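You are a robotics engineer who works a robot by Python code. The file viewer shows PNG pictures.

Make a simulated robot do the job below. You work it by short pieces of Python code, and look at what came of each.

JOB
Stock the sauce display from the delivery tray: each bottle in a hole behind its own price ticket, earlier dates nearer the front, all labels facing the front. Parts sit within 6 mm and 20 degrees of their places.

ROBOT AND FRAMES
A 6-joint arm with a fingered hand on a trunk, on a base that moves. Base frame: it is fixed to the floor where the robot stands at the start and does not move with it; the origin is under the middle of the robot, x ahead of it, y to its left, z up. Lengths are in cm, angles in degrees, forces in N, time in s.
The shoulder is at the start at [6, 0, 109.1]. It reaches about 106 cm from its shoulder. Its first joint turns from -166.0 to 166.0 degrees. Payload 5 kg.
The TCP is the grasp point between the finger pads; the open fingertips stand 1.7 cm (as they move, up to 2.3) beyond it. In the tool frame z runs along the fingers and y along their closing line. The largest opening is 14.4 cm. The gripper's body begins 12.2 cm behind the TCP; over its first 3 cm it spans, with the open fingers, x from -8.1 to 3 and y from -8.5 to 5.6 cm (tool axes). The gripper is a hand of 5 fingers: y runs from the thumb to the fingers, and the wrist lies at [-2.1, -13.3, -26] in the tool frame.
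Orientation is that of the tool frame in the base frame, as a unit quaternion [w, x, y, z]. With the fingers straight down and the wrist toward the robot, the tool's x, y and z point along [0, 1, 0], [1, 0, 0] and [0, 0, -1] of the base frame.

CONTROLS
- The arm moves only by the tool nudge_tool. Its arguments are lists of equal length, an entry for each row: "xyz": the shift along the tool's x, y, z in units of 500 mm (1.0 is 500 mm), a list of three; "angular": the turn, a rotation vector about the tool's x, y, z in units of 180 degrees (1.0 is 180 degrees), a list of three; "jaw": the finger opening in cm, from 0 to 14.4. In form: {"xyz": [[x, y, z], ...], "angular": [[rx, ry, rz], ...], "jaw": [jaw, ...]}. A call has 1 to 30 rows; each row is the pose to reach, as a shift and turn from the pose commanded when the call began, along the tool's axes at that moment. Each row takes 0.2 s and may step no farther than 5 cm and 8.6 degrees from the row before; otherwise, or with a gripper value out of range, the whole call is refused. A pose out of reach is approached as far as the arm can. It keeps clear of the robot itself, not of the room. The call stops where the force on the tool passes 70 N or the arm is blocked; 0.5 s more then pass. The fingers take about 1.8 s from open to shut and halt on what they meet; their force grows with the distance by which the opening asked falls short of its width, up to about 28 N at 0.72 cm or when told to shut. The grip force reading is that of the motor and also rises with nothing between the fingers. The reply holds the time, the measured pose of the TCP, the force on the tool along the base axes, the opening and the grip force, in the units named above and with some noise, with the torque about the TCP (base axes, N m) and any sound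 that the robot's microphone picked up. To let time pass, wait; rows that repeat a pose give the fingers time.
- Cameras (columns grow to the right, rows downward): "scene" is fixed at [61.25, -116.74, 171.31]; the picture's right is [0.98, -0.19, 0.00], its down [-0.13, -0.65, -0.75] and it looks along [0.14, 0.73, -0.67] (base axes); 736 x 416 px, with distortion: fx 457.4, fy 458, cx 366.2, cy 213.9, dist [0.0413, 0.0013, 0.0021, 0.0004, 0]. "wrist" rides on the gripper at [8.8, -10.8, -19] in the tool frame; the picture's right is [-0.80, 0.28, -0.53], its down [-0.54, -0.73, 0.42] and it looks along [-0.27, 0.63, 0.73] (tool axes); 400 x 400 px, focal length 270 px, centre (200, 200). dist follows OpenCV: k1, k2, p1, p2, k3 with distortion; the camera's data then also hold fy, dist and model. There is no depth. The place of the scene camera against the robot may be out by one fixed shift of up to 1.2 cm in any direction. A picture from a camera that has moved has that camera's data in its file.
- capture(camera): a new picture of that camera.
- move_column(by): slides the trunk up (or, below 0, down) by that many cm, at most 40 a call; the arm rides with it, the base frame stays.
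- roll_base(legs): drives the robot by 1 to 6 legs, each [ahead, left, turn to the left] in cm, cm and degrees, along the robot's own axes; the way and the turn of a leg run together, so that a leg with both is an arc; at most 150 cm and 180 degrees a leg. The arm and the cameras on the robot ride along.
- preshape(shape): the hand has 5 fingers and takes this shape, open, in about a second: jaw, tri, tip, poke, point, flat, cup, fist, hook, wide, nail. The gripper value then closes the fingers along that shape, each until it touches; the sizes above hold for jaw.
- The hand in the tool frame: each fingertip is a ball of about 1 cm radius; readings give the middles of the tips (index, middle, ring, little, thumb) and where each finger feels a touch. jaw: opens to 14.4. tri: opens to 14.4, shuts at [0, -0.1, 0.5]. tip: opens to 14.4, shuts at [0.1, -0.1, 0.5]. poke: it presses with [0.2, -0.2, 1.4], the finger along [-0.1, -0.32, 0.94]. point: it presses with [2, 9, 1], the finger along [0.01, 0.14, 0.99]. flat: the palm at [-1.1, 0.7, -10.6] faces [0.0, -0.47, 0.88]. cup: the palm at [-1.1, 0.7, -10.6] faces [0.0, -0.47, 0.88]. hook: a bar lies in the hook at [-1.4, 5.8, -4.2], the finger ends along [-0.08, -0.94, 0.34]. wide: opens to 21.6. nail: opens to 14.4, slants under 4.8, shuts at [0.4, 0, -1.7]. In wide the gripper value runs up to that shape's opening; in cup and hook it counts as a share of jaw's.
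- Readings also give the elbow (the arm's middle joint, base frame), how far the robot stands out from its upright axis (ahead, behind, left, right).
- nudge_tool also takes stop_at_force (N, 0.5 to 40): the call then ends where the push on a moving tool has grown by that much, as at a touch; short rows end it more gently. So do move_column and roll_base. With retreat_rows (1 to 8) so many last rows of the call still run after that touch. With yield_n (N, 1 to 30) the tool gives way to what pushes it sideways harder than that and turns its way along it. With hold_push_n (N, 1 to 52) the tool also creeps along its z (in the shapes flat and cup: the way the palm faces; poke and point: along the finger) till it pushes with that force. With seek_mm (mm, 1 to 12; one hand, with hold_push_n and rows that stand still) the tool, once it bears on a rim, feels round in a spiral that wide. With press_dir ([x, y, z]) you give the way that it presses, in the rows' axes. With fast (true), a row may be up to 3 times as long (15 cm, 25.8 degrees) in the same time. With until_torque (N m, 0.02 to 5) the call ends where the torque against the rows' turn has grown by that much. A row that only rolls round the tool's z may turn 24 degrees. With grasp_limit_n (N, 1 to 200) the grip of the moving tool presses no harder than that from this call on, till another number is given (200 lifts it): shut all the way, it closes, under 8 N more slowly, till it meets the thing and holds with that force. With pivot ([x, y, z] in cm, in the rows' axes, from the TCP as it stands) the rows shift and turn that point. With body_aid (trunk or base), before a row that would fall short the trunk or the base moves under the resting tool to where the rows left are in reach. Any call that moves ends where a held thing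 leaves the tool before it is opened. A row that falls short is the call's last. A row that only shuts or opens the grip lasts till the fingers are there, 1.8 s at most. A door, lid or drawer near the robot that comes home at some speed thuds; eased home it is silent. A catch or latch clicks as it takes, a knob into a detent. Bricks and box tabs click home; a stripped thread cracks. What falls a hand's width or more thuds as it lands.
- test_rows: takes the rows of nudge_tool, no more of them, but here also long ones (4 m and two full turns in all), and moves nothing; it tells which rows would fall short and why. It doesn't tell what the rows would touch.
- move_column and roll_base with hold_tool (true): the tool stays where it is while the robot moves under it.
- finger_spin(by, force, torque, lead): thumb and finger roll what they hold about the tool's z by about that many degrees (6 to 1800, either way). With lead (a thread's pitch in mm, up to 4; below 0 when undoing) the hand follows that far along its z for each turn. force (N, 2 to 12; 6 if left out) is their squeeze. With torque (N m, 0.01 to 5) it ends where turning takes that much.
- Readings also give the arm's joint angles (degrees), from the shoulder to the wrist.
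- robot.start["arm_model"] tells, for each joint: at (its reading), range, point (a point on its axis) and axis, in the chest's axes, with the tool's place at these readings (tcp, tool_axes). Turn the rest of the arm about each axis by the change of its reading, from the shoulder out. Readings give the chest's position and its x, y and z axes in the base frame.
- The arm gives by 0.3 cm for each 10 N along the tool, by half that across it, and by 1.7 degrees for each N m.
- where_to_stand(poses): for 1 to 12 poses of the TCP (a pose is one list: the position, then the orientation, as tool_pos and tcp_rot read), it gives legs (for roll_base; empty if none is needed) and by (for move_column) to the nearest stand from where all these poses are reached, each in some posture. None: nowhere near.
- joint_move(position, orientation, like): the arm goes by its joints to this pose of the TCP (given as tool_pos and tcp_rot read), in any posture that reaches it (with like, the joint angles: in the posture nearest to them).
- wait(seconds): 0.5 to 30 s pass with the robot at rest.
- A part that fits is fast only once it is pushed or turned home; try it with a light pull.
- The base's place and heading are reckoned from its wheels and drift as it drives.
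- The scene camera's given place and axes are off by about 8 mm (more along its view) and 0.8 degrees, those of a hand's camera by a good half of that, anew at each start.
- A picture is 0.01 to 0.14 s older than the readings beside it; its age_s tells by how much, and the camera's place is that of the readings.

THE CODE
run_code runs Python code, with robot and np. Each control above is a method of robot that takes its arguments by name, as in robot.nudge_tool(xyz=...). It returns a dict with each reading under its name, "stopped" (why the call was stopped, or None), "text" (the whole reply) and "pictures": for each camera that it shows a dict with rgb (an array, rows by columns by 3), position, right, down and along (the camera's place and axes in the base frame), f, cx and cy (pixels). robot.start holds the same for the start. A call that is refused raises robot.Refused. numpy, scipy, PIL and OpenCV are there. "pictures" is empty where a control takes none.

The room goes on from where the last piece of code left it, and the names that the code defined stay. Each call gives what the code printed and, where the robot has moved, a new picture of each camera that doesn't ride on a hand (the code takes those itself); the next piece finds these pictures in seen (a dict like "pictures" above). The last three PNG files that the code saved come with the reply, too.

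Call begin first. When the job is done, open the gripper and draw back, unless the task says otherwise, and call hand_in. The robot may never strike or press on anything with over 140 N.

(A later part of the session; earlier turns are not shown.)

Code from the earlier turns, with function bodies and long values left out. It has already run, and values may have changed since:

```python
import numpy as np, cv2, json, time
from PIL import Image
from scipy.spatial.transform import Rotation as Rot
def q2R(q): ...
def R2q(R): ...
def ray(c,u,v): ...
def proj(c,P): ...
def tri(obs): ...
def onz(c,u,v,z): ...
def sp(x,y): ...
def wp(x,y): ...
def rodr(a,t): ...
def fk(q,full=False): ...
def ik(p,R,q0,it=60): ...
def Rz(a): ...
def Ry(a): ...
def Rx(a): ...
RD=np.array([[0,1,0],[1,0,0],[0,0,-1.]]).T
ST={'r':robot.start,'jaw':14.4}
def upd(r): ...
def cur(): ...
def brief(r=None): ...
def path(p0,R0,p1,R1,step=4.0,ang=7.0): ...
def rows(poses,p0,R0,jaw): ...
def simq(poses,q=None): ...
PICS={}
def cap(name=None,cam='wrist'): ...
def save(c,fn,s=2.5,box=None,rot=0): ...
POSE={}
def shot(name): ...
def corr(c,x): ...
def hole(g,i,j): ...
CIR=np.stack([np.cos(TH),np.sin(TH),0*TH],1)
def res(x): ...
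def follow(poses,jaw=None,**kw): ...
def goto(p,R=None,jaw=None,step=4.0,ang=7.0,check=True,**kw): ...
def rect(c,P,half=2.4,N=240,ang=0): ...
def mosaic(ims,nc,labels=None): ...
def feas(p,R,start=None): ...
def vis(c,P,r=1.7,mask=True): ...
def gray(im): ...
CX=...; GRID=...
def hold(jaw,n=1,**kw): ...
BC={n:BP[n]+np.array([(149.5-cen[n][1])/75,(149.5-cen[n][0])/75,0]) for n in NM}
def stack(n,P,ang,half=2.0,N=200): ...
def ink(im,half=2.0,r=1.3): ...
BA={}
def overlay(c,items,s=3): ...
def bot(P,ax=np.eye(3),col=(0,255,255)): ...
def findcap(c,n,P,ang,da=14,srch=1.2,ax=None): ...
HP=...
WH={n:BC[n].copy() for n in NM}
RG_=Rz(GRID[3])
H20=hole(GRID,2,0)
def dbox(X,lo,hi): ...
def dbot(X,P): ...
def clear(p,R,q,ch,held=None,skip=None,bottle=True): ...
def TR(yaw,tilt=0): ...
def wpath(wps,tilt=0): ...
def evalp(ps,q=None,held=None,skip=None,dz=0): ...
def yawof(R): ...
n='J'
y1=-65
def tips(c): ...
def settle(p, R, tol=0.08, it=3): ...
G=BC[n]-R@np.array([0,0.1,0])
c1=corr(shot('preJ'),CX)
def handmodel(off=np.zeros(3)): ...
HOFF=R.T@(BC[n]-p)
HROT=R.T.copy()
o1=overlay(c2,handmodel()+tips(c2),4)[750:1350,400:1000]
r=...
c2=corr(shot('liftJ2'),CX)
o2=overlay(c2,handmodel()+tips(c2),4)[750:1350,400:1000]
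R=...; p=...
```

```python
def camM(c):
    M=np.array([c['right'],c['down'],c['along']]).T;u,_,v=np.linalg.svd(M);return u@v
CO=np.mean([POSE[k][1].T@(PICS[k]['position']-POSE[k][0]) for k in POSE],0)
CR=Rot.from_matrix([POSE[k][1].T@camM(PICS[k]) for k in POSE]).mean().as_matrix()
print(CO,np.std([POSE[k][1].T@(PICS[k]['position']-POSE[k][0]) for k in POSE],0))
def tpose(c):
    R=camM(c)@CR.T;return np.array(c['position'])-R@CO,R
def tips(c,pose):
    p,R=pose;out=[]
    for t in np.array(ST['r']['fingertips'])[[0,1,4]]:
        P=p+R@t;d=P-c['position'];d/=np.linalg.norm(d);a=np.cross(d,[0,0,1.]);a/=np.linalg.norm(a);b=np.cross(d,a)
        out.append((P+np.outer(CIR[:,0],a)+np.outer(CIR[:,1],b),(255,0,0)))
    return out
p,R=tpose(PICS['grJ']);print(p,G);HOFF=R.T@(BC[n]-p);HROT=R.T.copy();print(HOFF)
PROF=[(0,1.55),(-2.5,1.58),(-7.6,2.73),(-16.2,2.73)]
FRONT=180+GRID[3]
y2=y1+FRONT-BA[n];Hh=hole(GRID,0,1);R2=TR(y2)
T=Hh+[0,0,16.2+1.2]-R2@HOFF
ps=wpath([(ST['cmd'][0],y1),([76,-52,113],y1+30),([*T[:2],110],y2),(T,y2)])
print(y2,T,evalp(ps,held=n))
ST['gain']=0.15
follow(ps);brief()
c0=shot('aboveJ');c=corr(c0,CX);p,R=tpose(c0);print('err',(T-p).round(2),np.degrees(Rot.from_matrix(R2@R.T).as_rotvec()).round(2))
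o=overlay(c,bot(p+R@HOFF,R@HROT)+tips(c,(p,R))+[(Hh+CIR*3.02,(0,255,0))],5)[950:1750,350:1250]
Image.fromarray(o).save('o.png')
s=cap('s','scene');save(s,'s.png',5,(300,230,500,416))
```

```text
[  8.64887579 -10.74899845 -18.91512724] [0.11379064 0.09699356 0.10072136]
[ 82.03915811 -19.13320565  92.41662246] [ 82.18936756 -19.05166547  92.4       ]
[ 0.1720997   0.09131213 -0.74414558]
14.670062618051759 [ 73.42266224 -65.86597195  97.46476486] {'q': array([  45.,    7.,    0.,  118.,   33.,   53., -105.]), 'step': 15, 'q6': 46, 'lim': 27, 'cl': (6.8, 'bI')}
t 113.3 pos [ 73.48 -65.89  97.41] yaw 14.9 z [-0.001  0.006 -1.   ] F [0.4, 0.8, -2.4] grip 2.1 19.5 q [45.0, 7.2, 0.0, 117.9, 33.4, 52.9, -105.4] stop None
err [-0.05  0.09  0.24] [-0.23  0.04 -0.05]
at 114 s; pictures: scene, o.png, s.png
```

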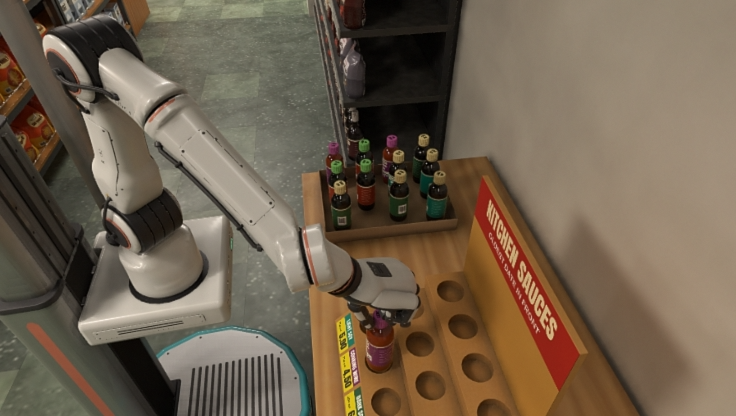

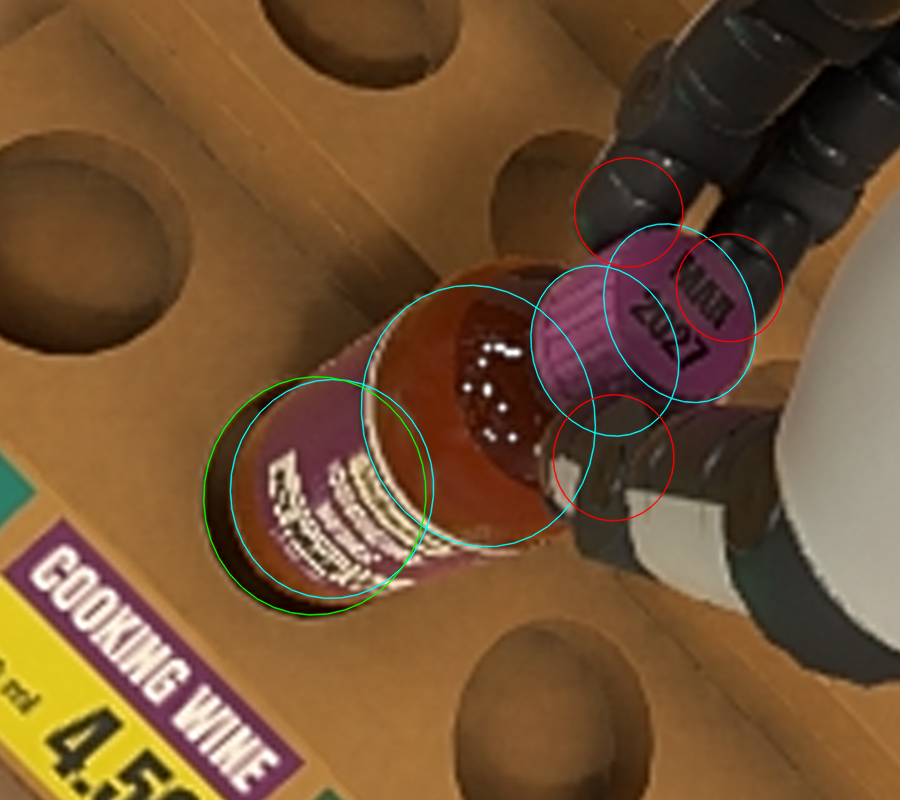

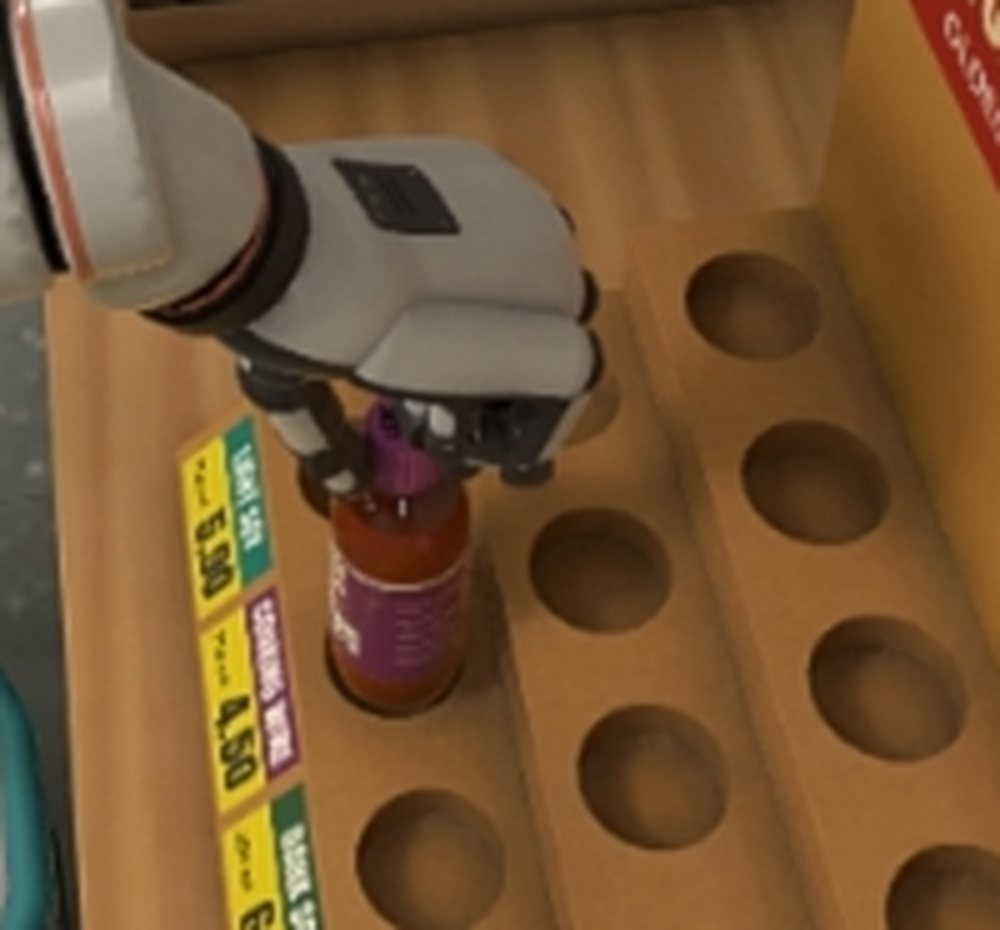

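```python
r=goto(T-[0,0,6],R2,step=0.2,stop_at_force=4);print(r['text'])
c0=shot('inJ');c=corr(c0,CX);p,R=tpose(c0);print('bottom z rel rim',(p+R@HOFF)[2]-16.2-Hh[2],p+R@HOFF-Hh,ST['r']['wrist_force'])
o=overlay(c,bot(p+R@HOFF,R@HROT)+tips(c,(p,R))+[(Hh+CIR*3.02,(0,255,0))],5)[950:1750,350:1250]
Image.fromarray(o).save('o.png')
```

```text
STOPPED/OFF stopped in row 14: the force on the tool changed by as much as was asked; the commanded pose now lies on the row's line, as far along as the tool got [ 0.16 -0.06  3.65]
t: 117.2
tool_pos: [73.58, -65.93, 95.11]
tcp_rot: [-0.002, 0.61, 0.793, 0.002]
wrist_force: [-0.3, 0.2, -1.4]
ft_torque: [0.01, 0.04, -0.03]
grip_width: 2.17
gripper_force: 20.0
shape: tri
fingertips: [[1.22, 2.13, 0.47], [-1.27, 1.84, 0.54], [-3.62, -0.67, -9.32], [-5.26, -0.84, -9.95], [0.01, -2.29, 0.4]]
touch: [[0.86, 1.62, 0.52], [-0.93, 1.33, 0.57], -, -, [0.01, -1.56, 0.41]]
joint angles: [45.2, 9.2, 0.0, 118.9, 36.4, 50.7, -108.2]
elbow: [36.62, -46.72, 143.46]
joints allow a turn about the tool's z of: [30.0, -70.0]
trunk travel left (down, up): [-50.0, 9.0]
robot x, y, heading: [23.98, -40.15, -0.3]
stands out: [57.5, 31.9, 31.9, 37.2]
chest position: [24.23, -40.01, 109.17]
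chest axes: [[1.0, -0.0046, -0.0006], [0.0046, 1.0, 0.0004], [0.0006, -0.0004, 1.0]]
stopped in row 14: the force on the tool changed by as much as was asked; the commanded pose now lies on the row's line, as far along as the tool got
bottom z rel rim -1.1341109282582096 [ 0.04694393 -0.26259529 15.06588907] [0.1, -0.7, -1.2]
at 118 s; pictures: scene, o.png
```

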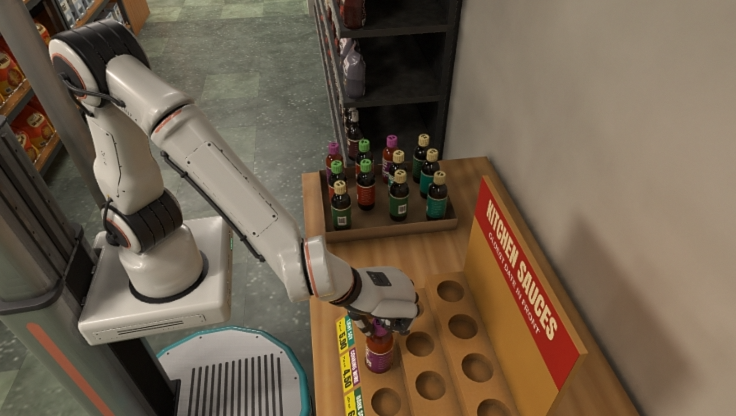

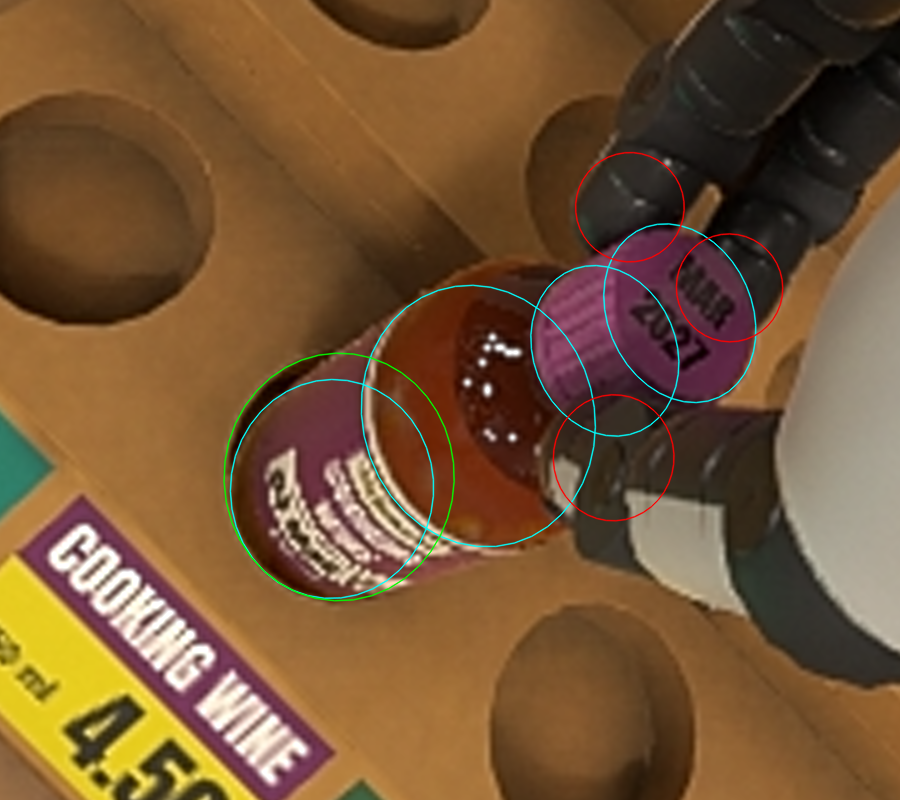

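```python
ims=[]
for v,i,j in [('d4',2,0),('d4',1,1),('d4',0,2),('d1',2,3),('t1',1,0),('d3',1,0)]:
    c=corr(PICS[v],CX);Hc=hole(GRID,i,j);u,w_=(proj(c,Hc)[0]*8).astype(int)
    cc=dict(c);cc['rgb']=np.clip(c['rgb'].astype(float)*1.9-20,0,255).astype(np.uint8)
    o=overlay(cc,[],8)
    for d,col in [(0,(0,255,0)),(1,(255,255,255)),(2,(0,255,255)),(3,(255,0,255))]:
        for a in (proj(c,Hc+CIR*3.02-[0,0,d])+.5)*8-.5:cv2.circle(o,tuple(a.round().astype(int).tolist()),1,col,-1)
    o=cv2.copyMakeBorder(o,240,240,240,240,0);ims.append(o[w_:w_+480,u:u+480])
Image.fromarray(mosaic(ims,3)).save('m.png')
r=upd(robot.wait(seconds=1.0));print(r['wrist_force'],r.get('mean force'))
```

```text
[-0.8, 1.2, -1.7] [-0.39, 0.49, -1.34]
at 119 s; pictures: scene, m.png
```

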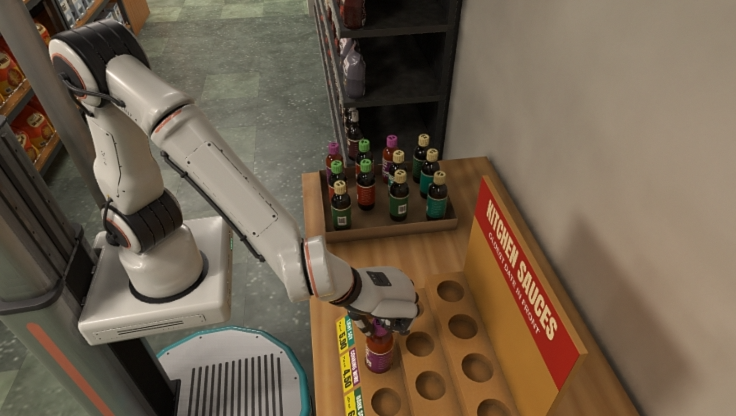

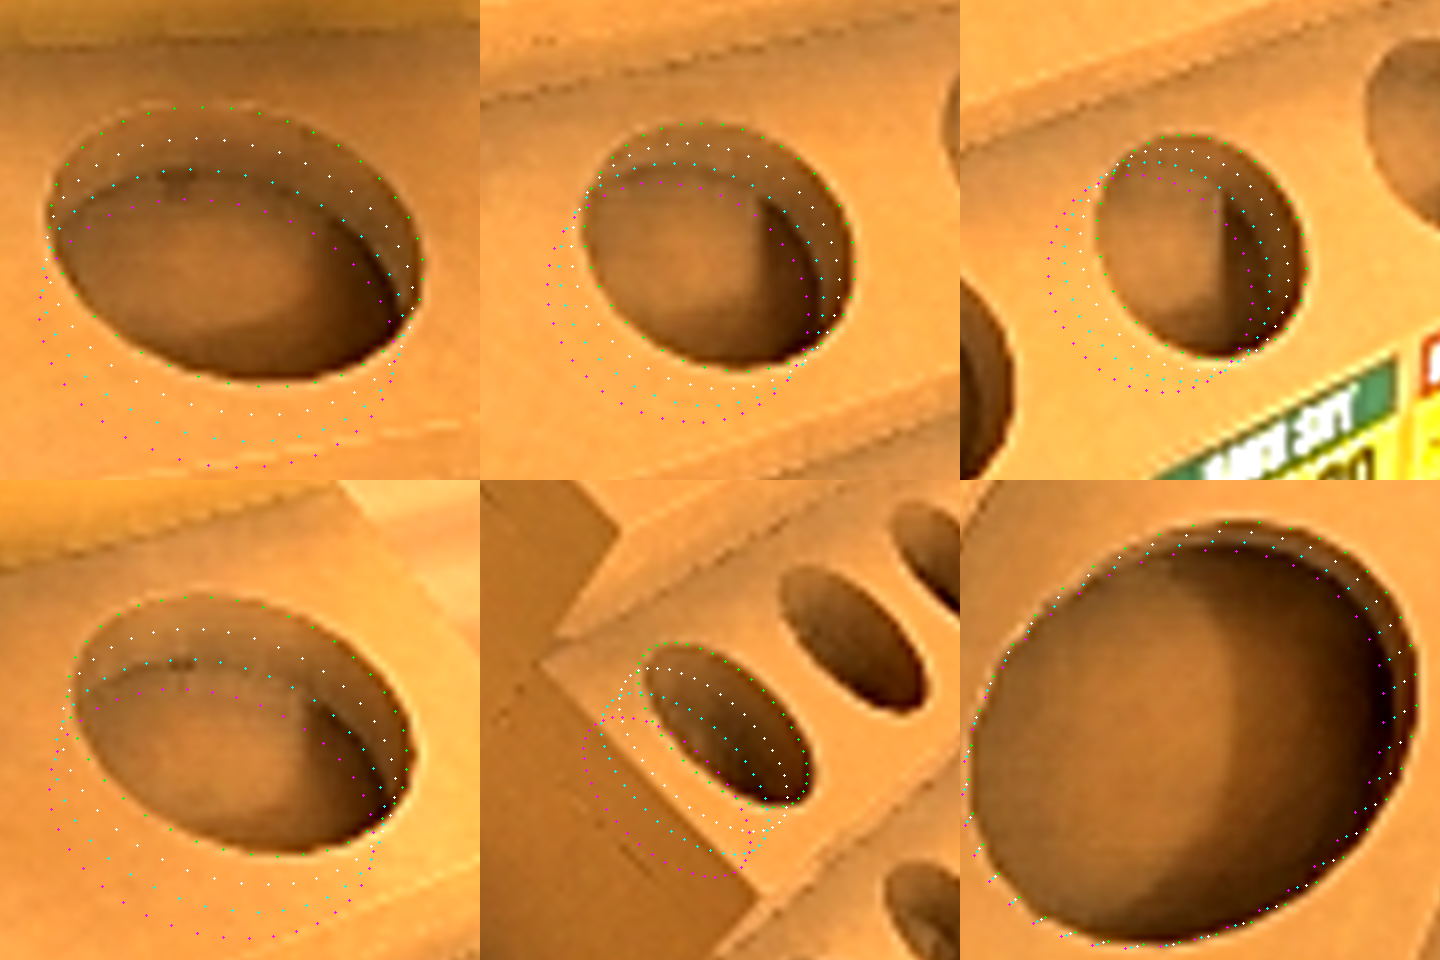

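```python
for nm,ob in [('disp corner',[('d0',246,807),('d4',169,856),('d3',326,975),('t0',565,545),('v1',668,890)]),('table corner',[('d1',561,589),('d3',531,400)]),('table corner back',[('v4',527,338),('v5',600,470)])]:
    P,e=tri([(corr(PICS[v],CX),a/2.5-.5,b/2.5-.5) for v,a,b in ob]);print(nm,P.round(2),np.round(e,2))
for k in range(4):
    r=goto(ST['cmd'][0]-[0,0,0.1],R2);r=upd(robot.wait(seconds=0.6));p,R=tpose(cap());print(p.round(2),r['tool_pos'],r.get('mean force'),r['ft_torque'])
    if r['mean force'][2]>4:break
```

```text
disp corner [ 65.83 -50.88  76.23] [0.07 0.21 0.16 0.25 0.18]
table corner [  56.59 -108.35   75.37] [0.02 0.02]
table corner back [139.82  10.09  70.56] [2.21 2.21]
[ 73.41 -66.06  95.02] [73.49, -65.84, 95.14] [-0.39, 0.27, 0.89] [0.01, -0.02, -0.03]
[ 73.4  -66.06  95.  ] [73.48, -65.84, 95.13] [-0.43, 0.28, 1.2] [0.02, 0.01, -0.05]
[ 73.39 -66.    95.11] [73.52, -65.86, 95.12] [-1.38, 0.36, 3.66] [0.01, 0.02, 0.02]
[ 73.36 -66.    95.09] [73.49, -65.86, 95.1] [-1.0, 1.16, 5.44] [0.07, 0.05, 0.0]
at 123 s; pictures: scene
```

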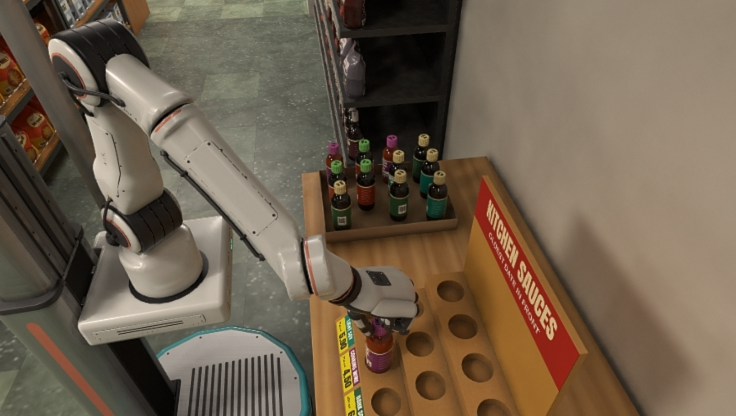

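```python
goto(ST['cmd'][0]+[0,0,0.3],R2)
r=hold(3.6,2);r=hold(5.2,2);brief()
p0=ST['cmd'][0].copy()
goto(p0+[0,0,7],R2,step=1.5);brief()
WH['J']=Hh+[0,0,15.0]
c0=shot('doneJ');c=corr(c0,CX);f=findcap(c,'J',WH['J'],FRONT);print(f,f[1]-Hh)
PROF=[(0,1.55),(-2.5,1.58),(-7.6,2.73),(-16.6,2.73)]
o=overlay(c,bot(WH['J'])+[(Hh+CIR*3.02,(0,255,0))],5)[950:1750,250:1150]
Image.fromarray(o).save('o.png')
```

```text
t 125.8 pos [ 73.63 -65.98  95.08] yaw 14.8 z [-0.002 -0.003 -1.   ] F [0.1, 0.2, 0.5] grip 5.14 0.1 q [44.9, 9.0, 0.0, 119.2, 36.4, 50.0, -107.9] stop None
t 127.3 pos [ 73.45 -65.87 101.97] yaw 14.8 z [-0.001 -0.004 -1.   ] F [0.6, 0.0, 0.5] grip 5.14 0.0 q [44.8, 3.4, 0.0, 115.1, 27.3, 57.9, -100.5] stop None
(0.9551853537559509, array([ 73.41586334, -65.87369653,  95.80891045]), 176.67006261805176) [-0.0515496  -0.19733889 15.        ]
at 128 s; pictures: scene, o.png
```

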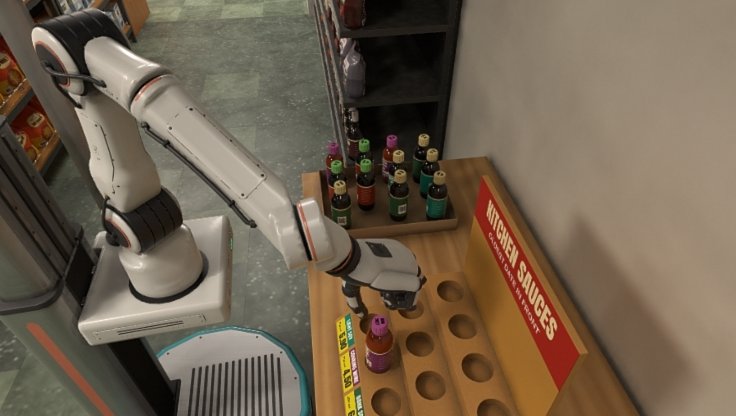

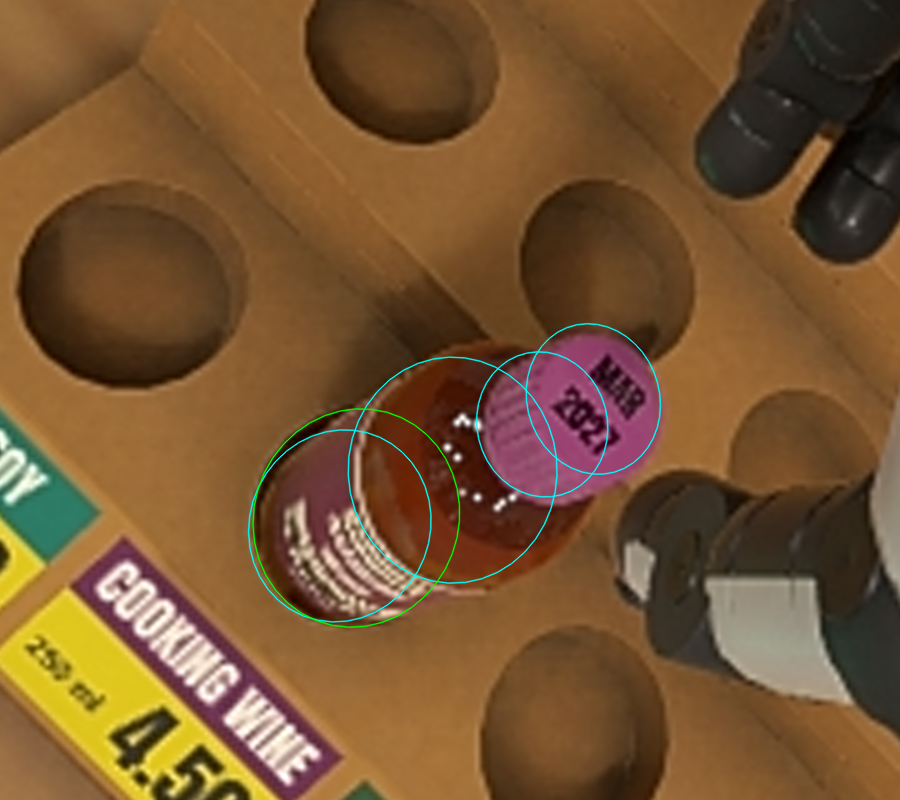

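```python
def clear(p,R,q,ch,held=None,skip=None,bottle=True):
    _,_,pts,_=fk(q,True);pts=pts+ch
    arm=np.array([[*(pts[a]+(pts[b]-pts[a])*t),6] for a,b in[(2,3),(3,4),(4,5)] for t in np.linspace(0,1,5)])
    S=np.vstack([np.c_[HP[:,:3]@R.T+p,HP[:,3]],arm]);X,r=S[:,:3],S[:,3]
    out={'header':(dbox((X-H20)@RG_,np.array([4.3,-33,-14]),np.array([6.5,5.2,28]))-r).min(),'wall':(126-X[:,0]-r).min()}
    for n,P in WH.items():
        if n not in(held,skip) and np.linalg.norm(P-p)<40:
            out[n]=(dbot(X,P)-r).min()
            if held and bottle:
                dr=np.linalg.norm(P[:2]-p[:2]);dz=p[2]-16.2-P[2]
                out['b'+n]=min(np.hypot(max(dr-4.35,0),max(dz,0)),np.hypot(max(dr-5.5,0),max(dz+4,0)))
    k=min(out,key=out.get);return out[k],k
ST['yaw']=y2;ST['tilt']=0
def wpath(wps,tilt=0,dl=3,da=6):
    ps=[]
    for A,B in zip(wps[:-1],wps[1:]):
        pa,pb=np.array(A[0],float),np.array(B[0],float);ya,yb=A[1],B[1]
        ta=A[2] if len(A)>2 else tilt;tb=B[2] if len(B)>2 else tilt
        n=int(max(1,np.ceil(np.linalg.norm(pb-pa)/dl),np.ceil(np.hypot(yb-ya,tb-ta)/da)))
        ps+=[(pa+(pb-pa)*k/n,TR(ya+(yb-ya)*k/n,ta+(tb-ta)*k/n)) for k in range(1,n+1)]
    return ps
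def zcarry(i): return [114.5,115.5,120][i]
def wp_go(n,y1,tilt,via=None):
    p=ST['cmd'][0];y0=ST['yaw'];t0=ST['tilt'];z=max(p[2],110)
    via=via or [78,-38]
    f=0.5
    return [(p,y0,t0),([p[0],p[1],z],y0,t0),([*via,z],y0+(y1-y0)*f,t0+(tilt-t0)*f),([*WH[n][:2],102],y1,tilt),([*WH[n][:2],WH[n][2]+3.5],y1,tilt)]
def wp_carry(n,i,j,y1,y2,via=None,f=0.5):
    Hh=hole(GRID,i,j);via=via or [78,-38];z=zcarry(i)
    return [([*WH[n][:2],WH[n][2]-.75],y1),([*WH[n][:2],113],y1),([*via,z],y1+(y2-y1)*f),([*Hh[:2],z],y2),(Hh+[0,0,17.3],y2)]
def plan(n,i,j,y1,y2,tilt=0,via=None,via0=None,f=0.5,dz=0):
    a=evalp(wpath(wp_go(n,y1,tilt,via0),tilt,5,10),skip=n,dz=dz)
    if not a:return 'go'
    w=wp_carry(n,i,j,y1,y2,via,f)
    b=evalp(wpath([(w[0][0]+np.array([0,0,4]),y1)]+w+[(hole(GRID,i,j)+[0,0,14],y2)],tilt,5,10),q=a['q'],held=n,dz=dz)
    if not b:return 'carry'
    return dict(step=max(a['step'],b['step']),q6=min(a['q6'],b['q6']),lim=min(a['lim'],b['lim']),cl=min(a['cl'],b['cl']),q=b['q'].tolist())
def scan(n,i,j,tilt=0,ys=range(-150,151,15),**kw):
    D=(FRONT-BA[n]+180)%360-180
    for d in ([D,D-360*np.sign(D)] if abs(D)>100 else [D]):
        for y in ys:
            if abs(y+d)>230:continue
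            r=plan(n,i,j,y,y+d,tilt,**kw)
            if isinstance(r,dict):print(n,y,round(y+d),r)
t=time.time()
scan('B',0,3,ys=range(-90,61,15));scan('K',0,2);scan('H',0,0,ys=range(-75,91,15));print(time.time()-t)
```

```text
B -60 -41 {'step': 26, 'q6': 20, 'lim': 23, 'cl': (2.5, 'bJ'), 'q': [50.0, 15.0, 0.0, 112.0, 13.0, 20.0, -29.0]}
B -45 -26 {'step': 24, 'q6': 30, 'lim': 23, 'cl': (2.5, 'bJ'), 'q': [54.0, 17.0, 0.0, 109.0, 32.0, 30.0, -67.0]}
B -30 -11 {'step': 21, 'q6': 42, 'lim': 23, 'cl': (1.4, 'C'), 'q': [57.0, 21.0, 0.0, 104.0, 35.0, 43.0, -89.0]}
B -15 4 {'step': 18, 'q6': 41, 'lim': 24, 'cl': (0.9, 'C'), 'q': [58.0, 25.0, 0.0, 97.0, 31.0, 56.0, -105.0]}
B 0 19 {'step': 15, 'q6': 38, 'lim': 25, 'cl': (1.2, 'C'), 'q': [59.0, 30.0, 0.0, 90.0, 24.0, 70.0, -119.0]}
B 15 34 {'step': 13, 'q6': 28, 'lim': 25, 'cl': (1.0, 'C'), 'q': [59.0, 36.0, 0.0, 81.0, 16.0, 84.0, -133.0]}
B 30 49 {'step': 13, 'q6': 19, 'lim': 25, 'cl': (1.3, 'C'), 'q': [58.0, 41.0, 0.0, 72.0, 6.0, 97.0, -146.0]}
K -90 47 {'step': 32, 'q6': 43, 'lim': 16, 'cl': (1.9, 'G'), 'q': [53.0, 29.0, 0.0, 92.0, 14.0, 85.0, -140.0]}
K -75 62 {'step': 30, 'q6': 42, 'lim': 17, 'cl': (1.2, 'J'), 'q': [51.0, 34.0, 0.0, 84.0, 5.0, 97.0, -153.0]}
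K 60 -163 {'step': 15, 'q6': 46, 'lim': 14, 'cl': (1.4, 'G'), 'q': [28.0, 35.0, 0.0, 81.0, -61.0, 111.0, 105.0]}
K 75 -148 {'step': 15, 'q6': 47, 'lim': 32, 'cl': (1.8, 'G'), 'q': [26.0, 31.0, 0.0, 89.0, -62.0, 100.0, 101.0]}
K 90 -133 {'step': 15, 'q6': 48, 'lim': 30, 'cl': (1.6, 'G'), 'q': [25.0, 26.0, 0.0, 97.0, -62.0, 89.0, 97.0]}
K 105 -118 {'step': 15, 'q6': 49, 'lim': 29, 'cl': (1.9, 'G'), 'q': [25.0, 21.0, 0.0, 104.0, -63.0, 76.0, 93.0]}
K 120 -103 {'step': 18, 'q6': 50, 'lim': 17, 'cl': (1.8, 'J'), 'q': [26.0, 16.0, 0.0, 111.0, -64.0, 64.0, 88.0]}
H 60 -158 {'step': 23, 'q6': 49, 'lim': 11, 'cl': (0.7, 'D'), 'q': [10.0, 27.0, 0.0, 95.0, -54.0, 111.0, 118.0]}
10.422223329544067
at 128 s; pictures: none, as the robot has not moved
```

```python
HELD={}
def fine(p,R,tol=0.12,it=3):
    for k in range(it+1):
        c0=cap();pm,Rm=tpose(c0);e=p-pm;er=Rot.from_matrix(R@Rm.T).as_rotvec()
        if (np.linalg.norm(e)<tol and np.degrees(np.linalg.norm(er))<0.3) or k==it:break
        Rc=ST['cmd'][1]
        upd(robot.nudge_tool(xyz=[(Rc.T@e*.8/50).tolist()]*2,angular=[(Rc.T@er*.8/np.pi).tolist()]*2,jaw=[float(ST['jaw'])]*2))
        ST['cmd']=(p.copy(),R.copy())
    return c0,e.round(2),np.degrees(er).round(2)
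def run(wps,tilt=0,held=None,skip=None,mincl=0.5,dl=3,da=6):
    ps=wpath(wps,tilt,dl,da);e=evalp(ps,held=held,skip=skip)
    if not e or e['cl'][0]<mincl or e['step']>30:raise Exception(f'bad path {e}')
    r=follow(ps)
    if r['stopped'] or np.linalg.norm(cur()[0]-ps[-1][0])>1:raise Exception('stopped '+r['text'])
    ST['yaw']=wps[-1][1];ST['tilt']=wps[-1][2] if len(wps[-1])>2 else tilt
    return e
OV=[]
def ov(c0,items,box=(190,340,60,250),s=3):
    OV.append(overlay(corr(c0,CX),items,s)[box[0]*s:box[1]*s,box[2]*s:box[3]*s])
def flush(nc=2):
    if OV:Image.fromarray(mosaic(OV,nc)).save('o.png')
    OV.clear()
def grab(n,y1,tilt=0,ang=None):
    R=TR(y1,tilt);P=WH[n].copy();ang=BA[n] if ang is None else ang
    c0=cap();f=findcap(corr(c0,CX),n,P,ang,srch=0.7);print('cap',n,round(f[0],2),(f[1]-P).round(2),f[2])
    if f[0]>0.7:P=f[1];ang=f[2]
    G=P-Rz(y1)@RD@np.array([0,0.05,0])-[0,0,1.3]-R@np.array([0,0,0.55])
    goto(G+[0,0,2.8],R);c0,e,er=fine(G+[0,0,2.8],R,it=1)
    r=goto(G,R,step=1.0,stop_at_force=5)
    if r['stopped']:raise Exception(r['text'])
    c0,e,er=fine(G,R,it=2);print('grasp err',e,er)
    r=hold(0,3,grasp_limit_n=20);print('grip',r['grip_width'],r['gripper_force'],r.get('touch'),r['mean force'])
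    if not 1.8<r['grip_width']<2.8:raise Exception(r['text'])
    c0=cap();p,Rm=tpose(c0);HELD.update(n=n,off=Rm.T@(P-p),rot=Rm.T.copy(),rel=ang-y1,G=G)
    print('off',HELD['off'].round(2))
def heldov(c0,extra=[]):
    p,R=tpose(c0);ov(c0,bot(p+R@HELD['off'],R@HELD['rot'])+extra)
def lift(y1,tilt=0):
    G=HELD['G'];goto(G+[0,0,2.5],TR(y1,tilt),step=0.8);r=hold(0,3);print('lift',r['grip_width'],r['mean force'])
    heldov(cap())
    if not(r['grip_width']>1.8 and -4.5<r['mean force'][2]<-1.5):raise Exception(r['text'])
def above(i,j,y2,tilt=0):
    Hh=hole(GRID,i,j);R2=TR(y2,tilt);T=Hh+[0,0,16.85+1.0]-R2@HELD['off']
    goto(T,R2);c0,e,er=fine(T,R2);print('above err',e,er)
    HELD.update(T=T,R=R2,H=Hh);heldov(c0,[(Hh+CIR*3.02,(0,255,0))])
def carry(n,i,j,y1,y2,tilt=0,**kw):
    w=wp_carry(n,i,j,y1,y2,**kw);w[0]=(ST['cmd'][0],y1);w[1]=([*ST['cmd'][0][:2],113],y1);w[-1]=(w[-1][0]+[0,0,1.5],y2)
    print(run(w,tilt,held=n));above(i,j,y2,tilt)
def insert():
    T,R2,Hh=HELD['T'],HELD['R'],HELD['H']
    r=goto(T-[0,0,2.0],R2,step=0.3,stop_at_force=4)
    if not r['stopped']:r=goto(T-[0,0,4.0],R2,step=0.12,stop_at_force=4)
    r=upd(robot.wait(seconds=0.6));c0=cap();p,R=tpose(c0);d=p+R@HELD['off']-Hh
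    print('cap rel hole',d.round(2),r['mean force']);heldov(c0,[(Hh+CIR*3.02,(0,255,0))])
    if not 14.6<d[2]<15.35:raise Exception('not seated')
    for k in range(3):
        if r['mean force'][2]>-0.8:break
        goto(ST['cmd'][0]-[0,0,0.08],R2);r=upd(robot.wait(seconds=0.6))
    print('force',r['mean force'])
def release(op=5.0,up=7):
    n=HELD['n'];Hh=HELD['H'];hold(3.4,2);hold(op,2)
    goto(ST['cmd'][0]+[0,0,up],step=1.5);WH[n]=Hh+[0,0,15.0]
    c0=cap();f=findcap(corr(c0,CX),n,WH[n],HELD['rel']+ST['yaw']);print('placed',n,round(f[0],2),(f[1]-Hh).round(2),'angle err',round((f[2]-FRONT+180)%360-180,1))
    BA[n]=f[2] if f[0]>0.7 else HELD['rel']+ST['yaw'];ov(c0,bot(WH[n])+[(Hh+CIR*3.02,(0,255,0))])
n='B';y1=-45
print(run(wp_go(n,y1,0),skip=n));grab(n,y1);lift(y1)
y2=FRONT-HELD['rel'];carry(n,0,3,y1,y2);flush()
```

```text
{'q': array([-49.,  37.,   0.,  76., -64.,  88.,  81.]), 'step': 15, 'q6': 42, 'lim': 23, 'cl': (4.3, 'C')}
cap B 0.93 [0. 0. 0.] 158.0
grasp err [ 0.08 -0.08  0.02] [-0.06 -0.12 -0.08]
grip 2.33 20.0 [[0.86, 1.41, 0.56], [-0.88, 1.28, 0.52], None, None, [0.1, -1.5, 0.32]] [0.14, -0.18, 0.17]
off [ 0.04  0.16 -0.81]
lift 2.35 [-0.27, -0.33, -2.74]
{'q': array([ 54.,  14.,   0., 106.,  24.,  36., -61.]), 'step': 8, 'q6': 36, 'lim': 29, 'cl': (2.5, 'bJ')}
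above err [ 0.02 -0.01 -0.05] [ 0.1  -0.34  0.04]
at 155 s; pictures: scene, o.png
```

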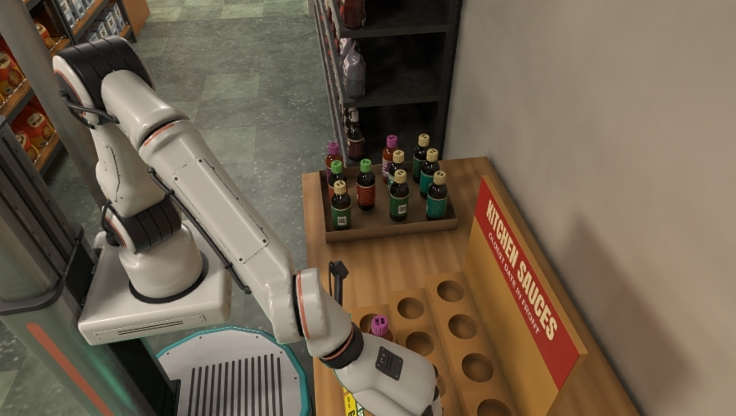

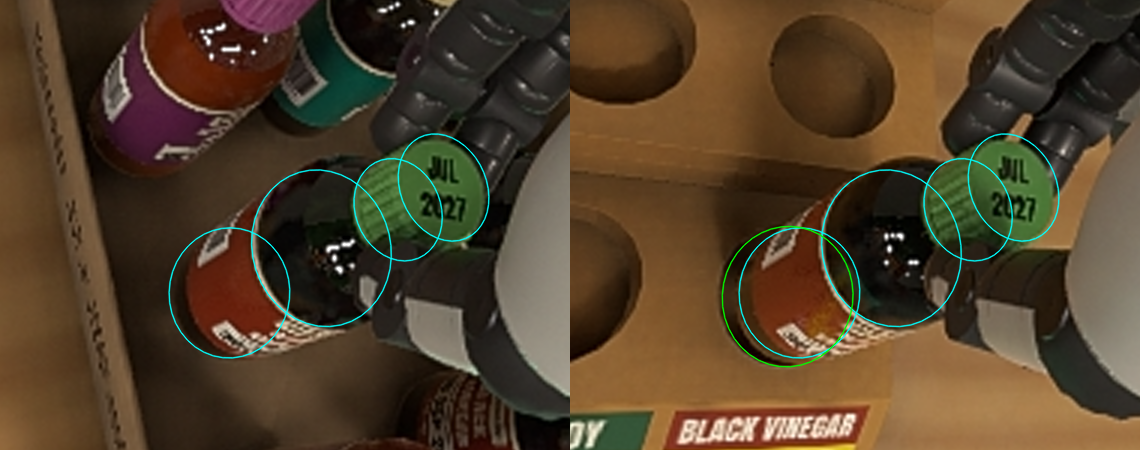

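```python
insert();release()
scan('K',0,2,ys=[-90,-80,90,105])
flush()
```

```text
STOPPED/OFF stopped in row 10: the force on the tool changed by as much as was asked; the commanded pose now lies on the row's line, as far along as the tool got [-0.01  0.06  1.19]
cap rel hole [ 0.13 -0.   15.09] [0.44, 0.27, -2.43]
force [-0.78, 0.36, 2.12]
placed B 0.93 [-0.39  0.16 15.  ] angle err -2.0
K -90 47 {'step': 28, 'q6': 41, 'lim': 15, 'cl': (1.9, 'G'), 'q': [52.0, 29.0, 0.0, 91.0, 14.0, 85.0, -140.0]}
K -80 57 {'step': 28, 'q6': 41, 'lim': 23, 'cl': (1.4, 'J'), 'q': [52.0, 32.0, 0.0, 86.0, 8.0, 93.0, -149.0]}
K 90 -133 {'step': 15, 'q6': 44, 'lim': 29, 'cl': (1.6, 'G'), 'q': [25.0, 26.0, 0.0, 96.0, -63.0, 89.0, 97.0]}
K 105 -118 {'step': 15, 'q6': 44, 'lim': 29, 'cl': (1.2, 'B'), 'q': [25.0, 21.0, 0.0, 104.0, -63.0, 77.0, 93.0]}
at 167 s; pictures: scene, o.png
```

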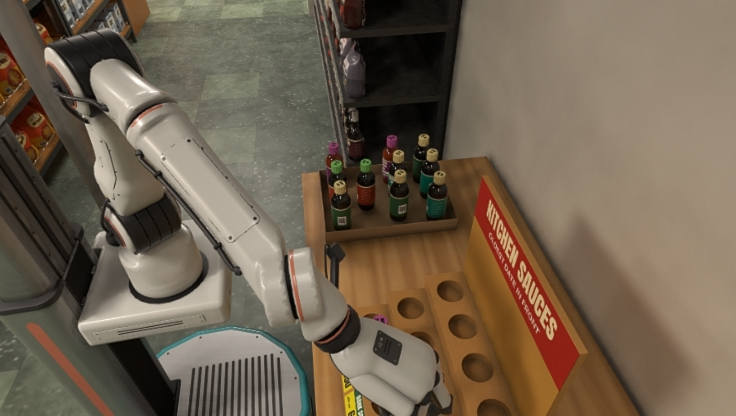

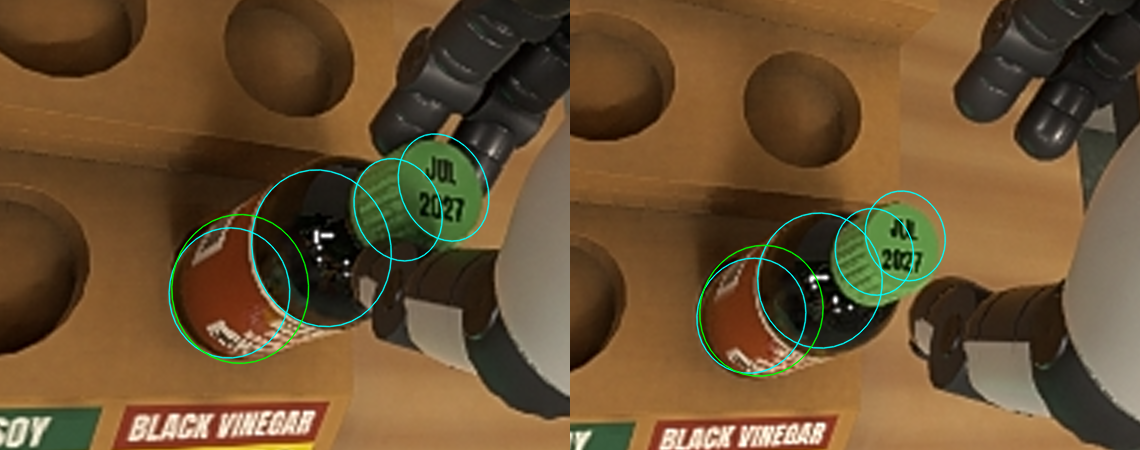

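```python
HMt=np.zeros((400,400),np.uint8)
cv2.fillPoly(HMt,[(np.array([(560,640),(600,555),(690,470),(830,405),(880,375),(1000,385),(1200,480),(1200,1080),(1050,860),(780,1030),(700,1020),(560,985),(510,930),(530,860),(670,850),(700,745),(630,725),(570,690)])/3).astype(np.int32)],1)
HM=HMt
SLOT={'H':(0,0),'L':(1,0),'G':(2,0),'J':(0,1),'A':(1,1),'C':(2,1),'K':(0,2),'D':(1,2),'I':(2,2),'B':(0,3),'F':(1,3),'E':(2,3)}
def survey(pics,names):
    out={}
    for n in names:
        ob=[];an=[];Hh=hole(GRID,*SLOT[n])
        for c0 in pics:
            c=corr(c0,CX);d=WH[n]-c['position']
            if not vis(c,WH[n],1.3) or -d[2]/np.linalg.norm(d)<0.6:continue
            f=findcap(c,n,WH[n],BA[n],da=8,srch=0.8)
            if f[0]>0.72:ob.append((c,*proj(c,f[1])[0]));an.append(f[2]);last=f[1]
        if len(ob)>1:
            P,e=tri(ob);m=np.mean([onz(*o,WH[n][2]) for o in ob],0);out[n]=m
            print(n,len(ob),'tri',(P-Hh).round(2),'res',np.round(max(e),2),'flat',(m-Hh)[:2].round(2),'angle err',round((np.mean(an)-FRONT+180)%360-180,1))
        elif ob:print(n,1,(last-Hh).round(2),an)
    return out
pics=[cap()]
for p,y in [([70,-79,104],-70),([72,-70,104],-110),([74,-68,104],-20),([76,-82,104],30),([78,-70,106],40)]:
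    run([(ST['cmd'][0],ST['yaw']),(p,y)]);pics.append(cap())
survey(pics,'JB')
for c0 in pics:OV.append(overlay(corr(c0,CX),sum([bot(WH[n])+[(hole(GRID,*SLOT[n])+CIR*3.02,(0,255,0))] for n in 'JB'],[])+[(hole(GRID,i,j)+CIR*3.02,(0,255,0)) for i,j in[(0,0),(0,2),(1,1),(1,3),(1,2)]],2)[200:,:500])
flush(3)
```

```text
B 4 tri [-2.600e-01 -1.000e-02  1.478e+01] res 0.09 flat [-0.27  0.1 ] angle err -1.5
at 179 s; pictures: scene, o.png
```

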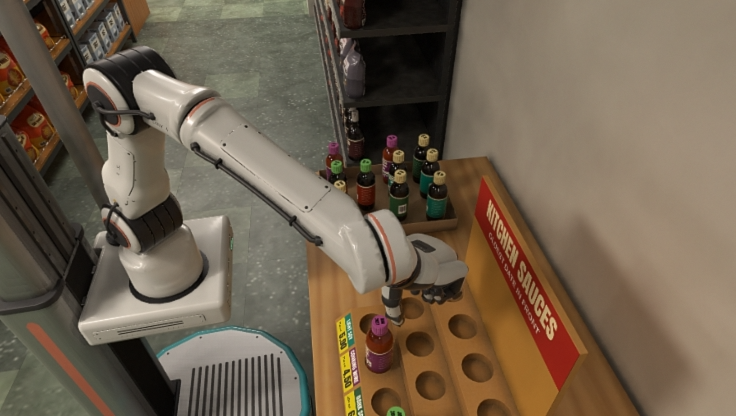

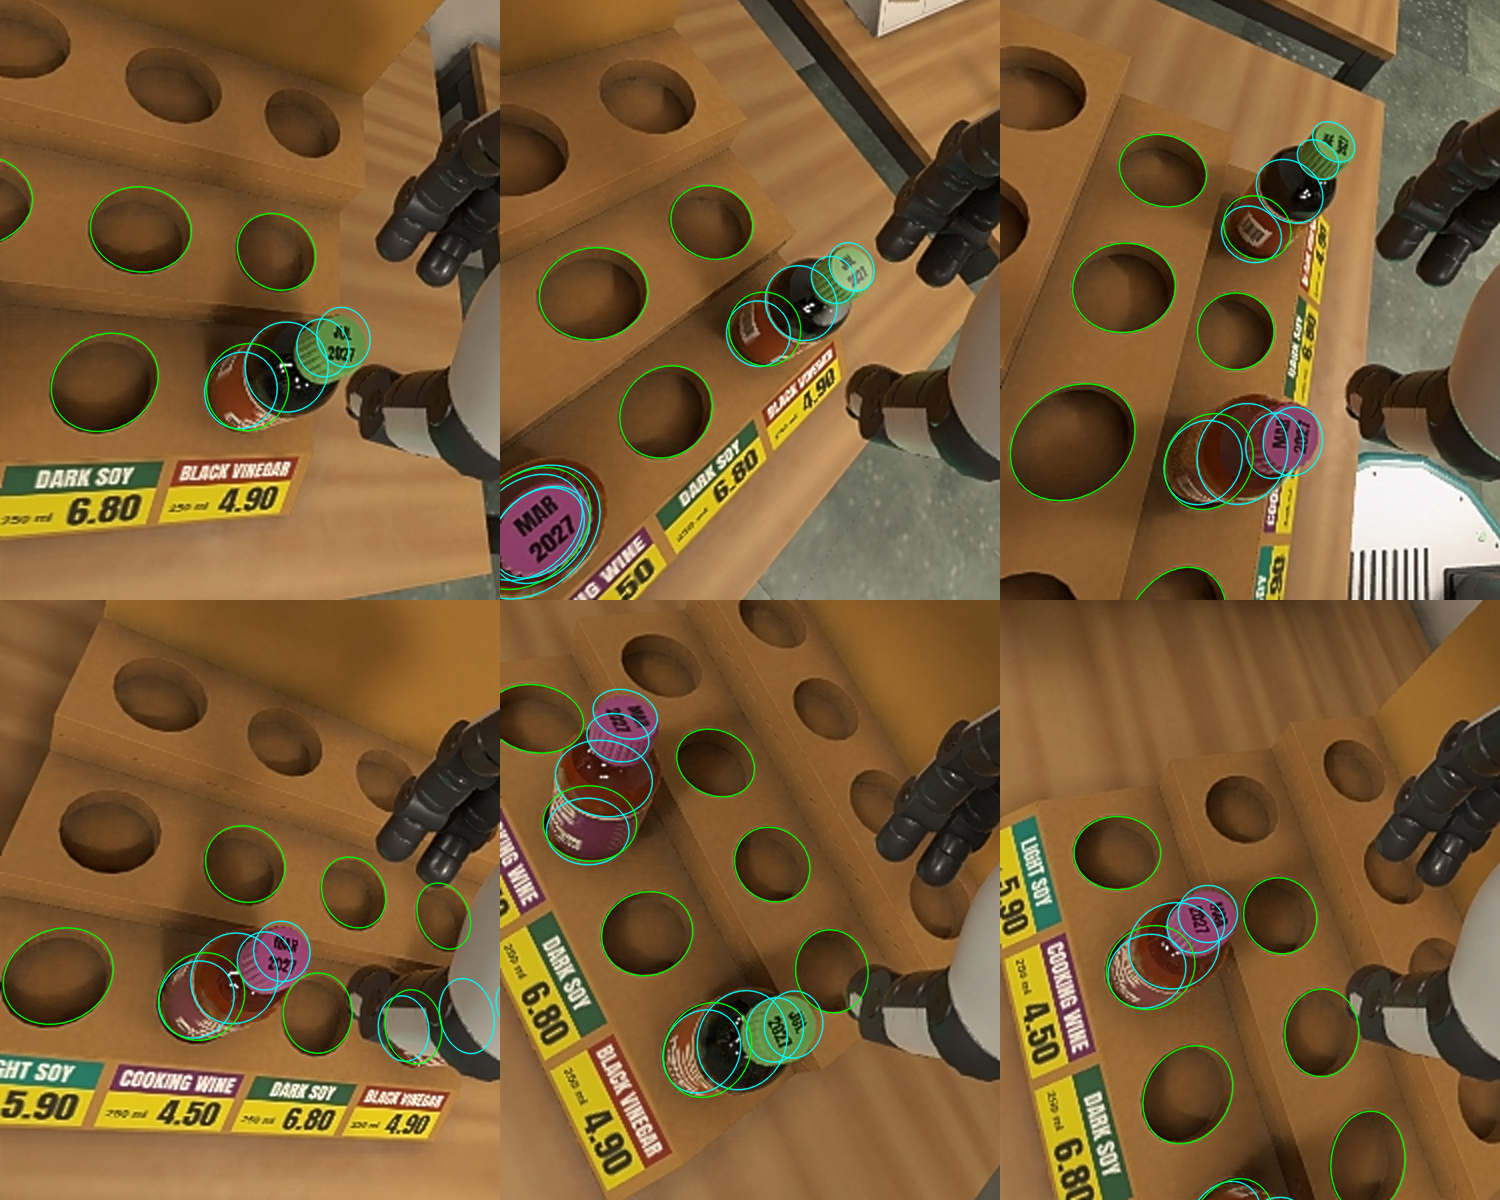

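```python
BA['J']=FRONT;survey(pics,'J')
n='K';y1=90
print(plan(n,0,2,90,-133))
print(run(wp_go(n,y1,0),skip=n));grab(n,y1);lift(y1)
y2=FRONT-HELD['rel']-360;print(y2);carry(n,0,2,y1,y2);flush()
```

```text
J 4 tri [-0.06 -0.21 14.81] res 0.14 flat [-0.08 -0.21] angle err 0.0
{'step': 15, 'q6': 48, 'lim': 30, 'cl': (1.6, 'G'), 'q': [25.0, 26.0, 0.0, 97.0, -63.0, 89.0, 97.0]}
{'q': array([  -9.,   36.,    0.,   78.,   18.,   78., -120.]), 'step': 5, 'q6': 78, 'lim': 42, 'cl': (4.0, 'G')}
cap K 0.89 [-0.06  0.    0.  ] 40.0
grasp err [-0.   -0.01  0.02] [ 0.07 -0.04  0.13]
grip 2.23 14.2 [[0.94, 1.04, 0.52], [-0.8, 1.24, 0.53], None, None, [0.08, -1.67, 0.4]] [-0.03, -0.09, 0.12]
off [ 0.01  0.04 -0.73]
lift 2.08 [-0.24, 0.05, -2.98]
-133.32993738194824
{'q': array([ 25.,  23.,   0.,  94., -64.,  95.,  91.]), 'step': 9, 'q6': 48, 'lim': 30, 'cl': (2.5, 'bJ')}
above err [ 0.08 -0.23  0.09] [ 0.26 -0.16  0.07]
at 206 s; pictures: scene, o.png
```

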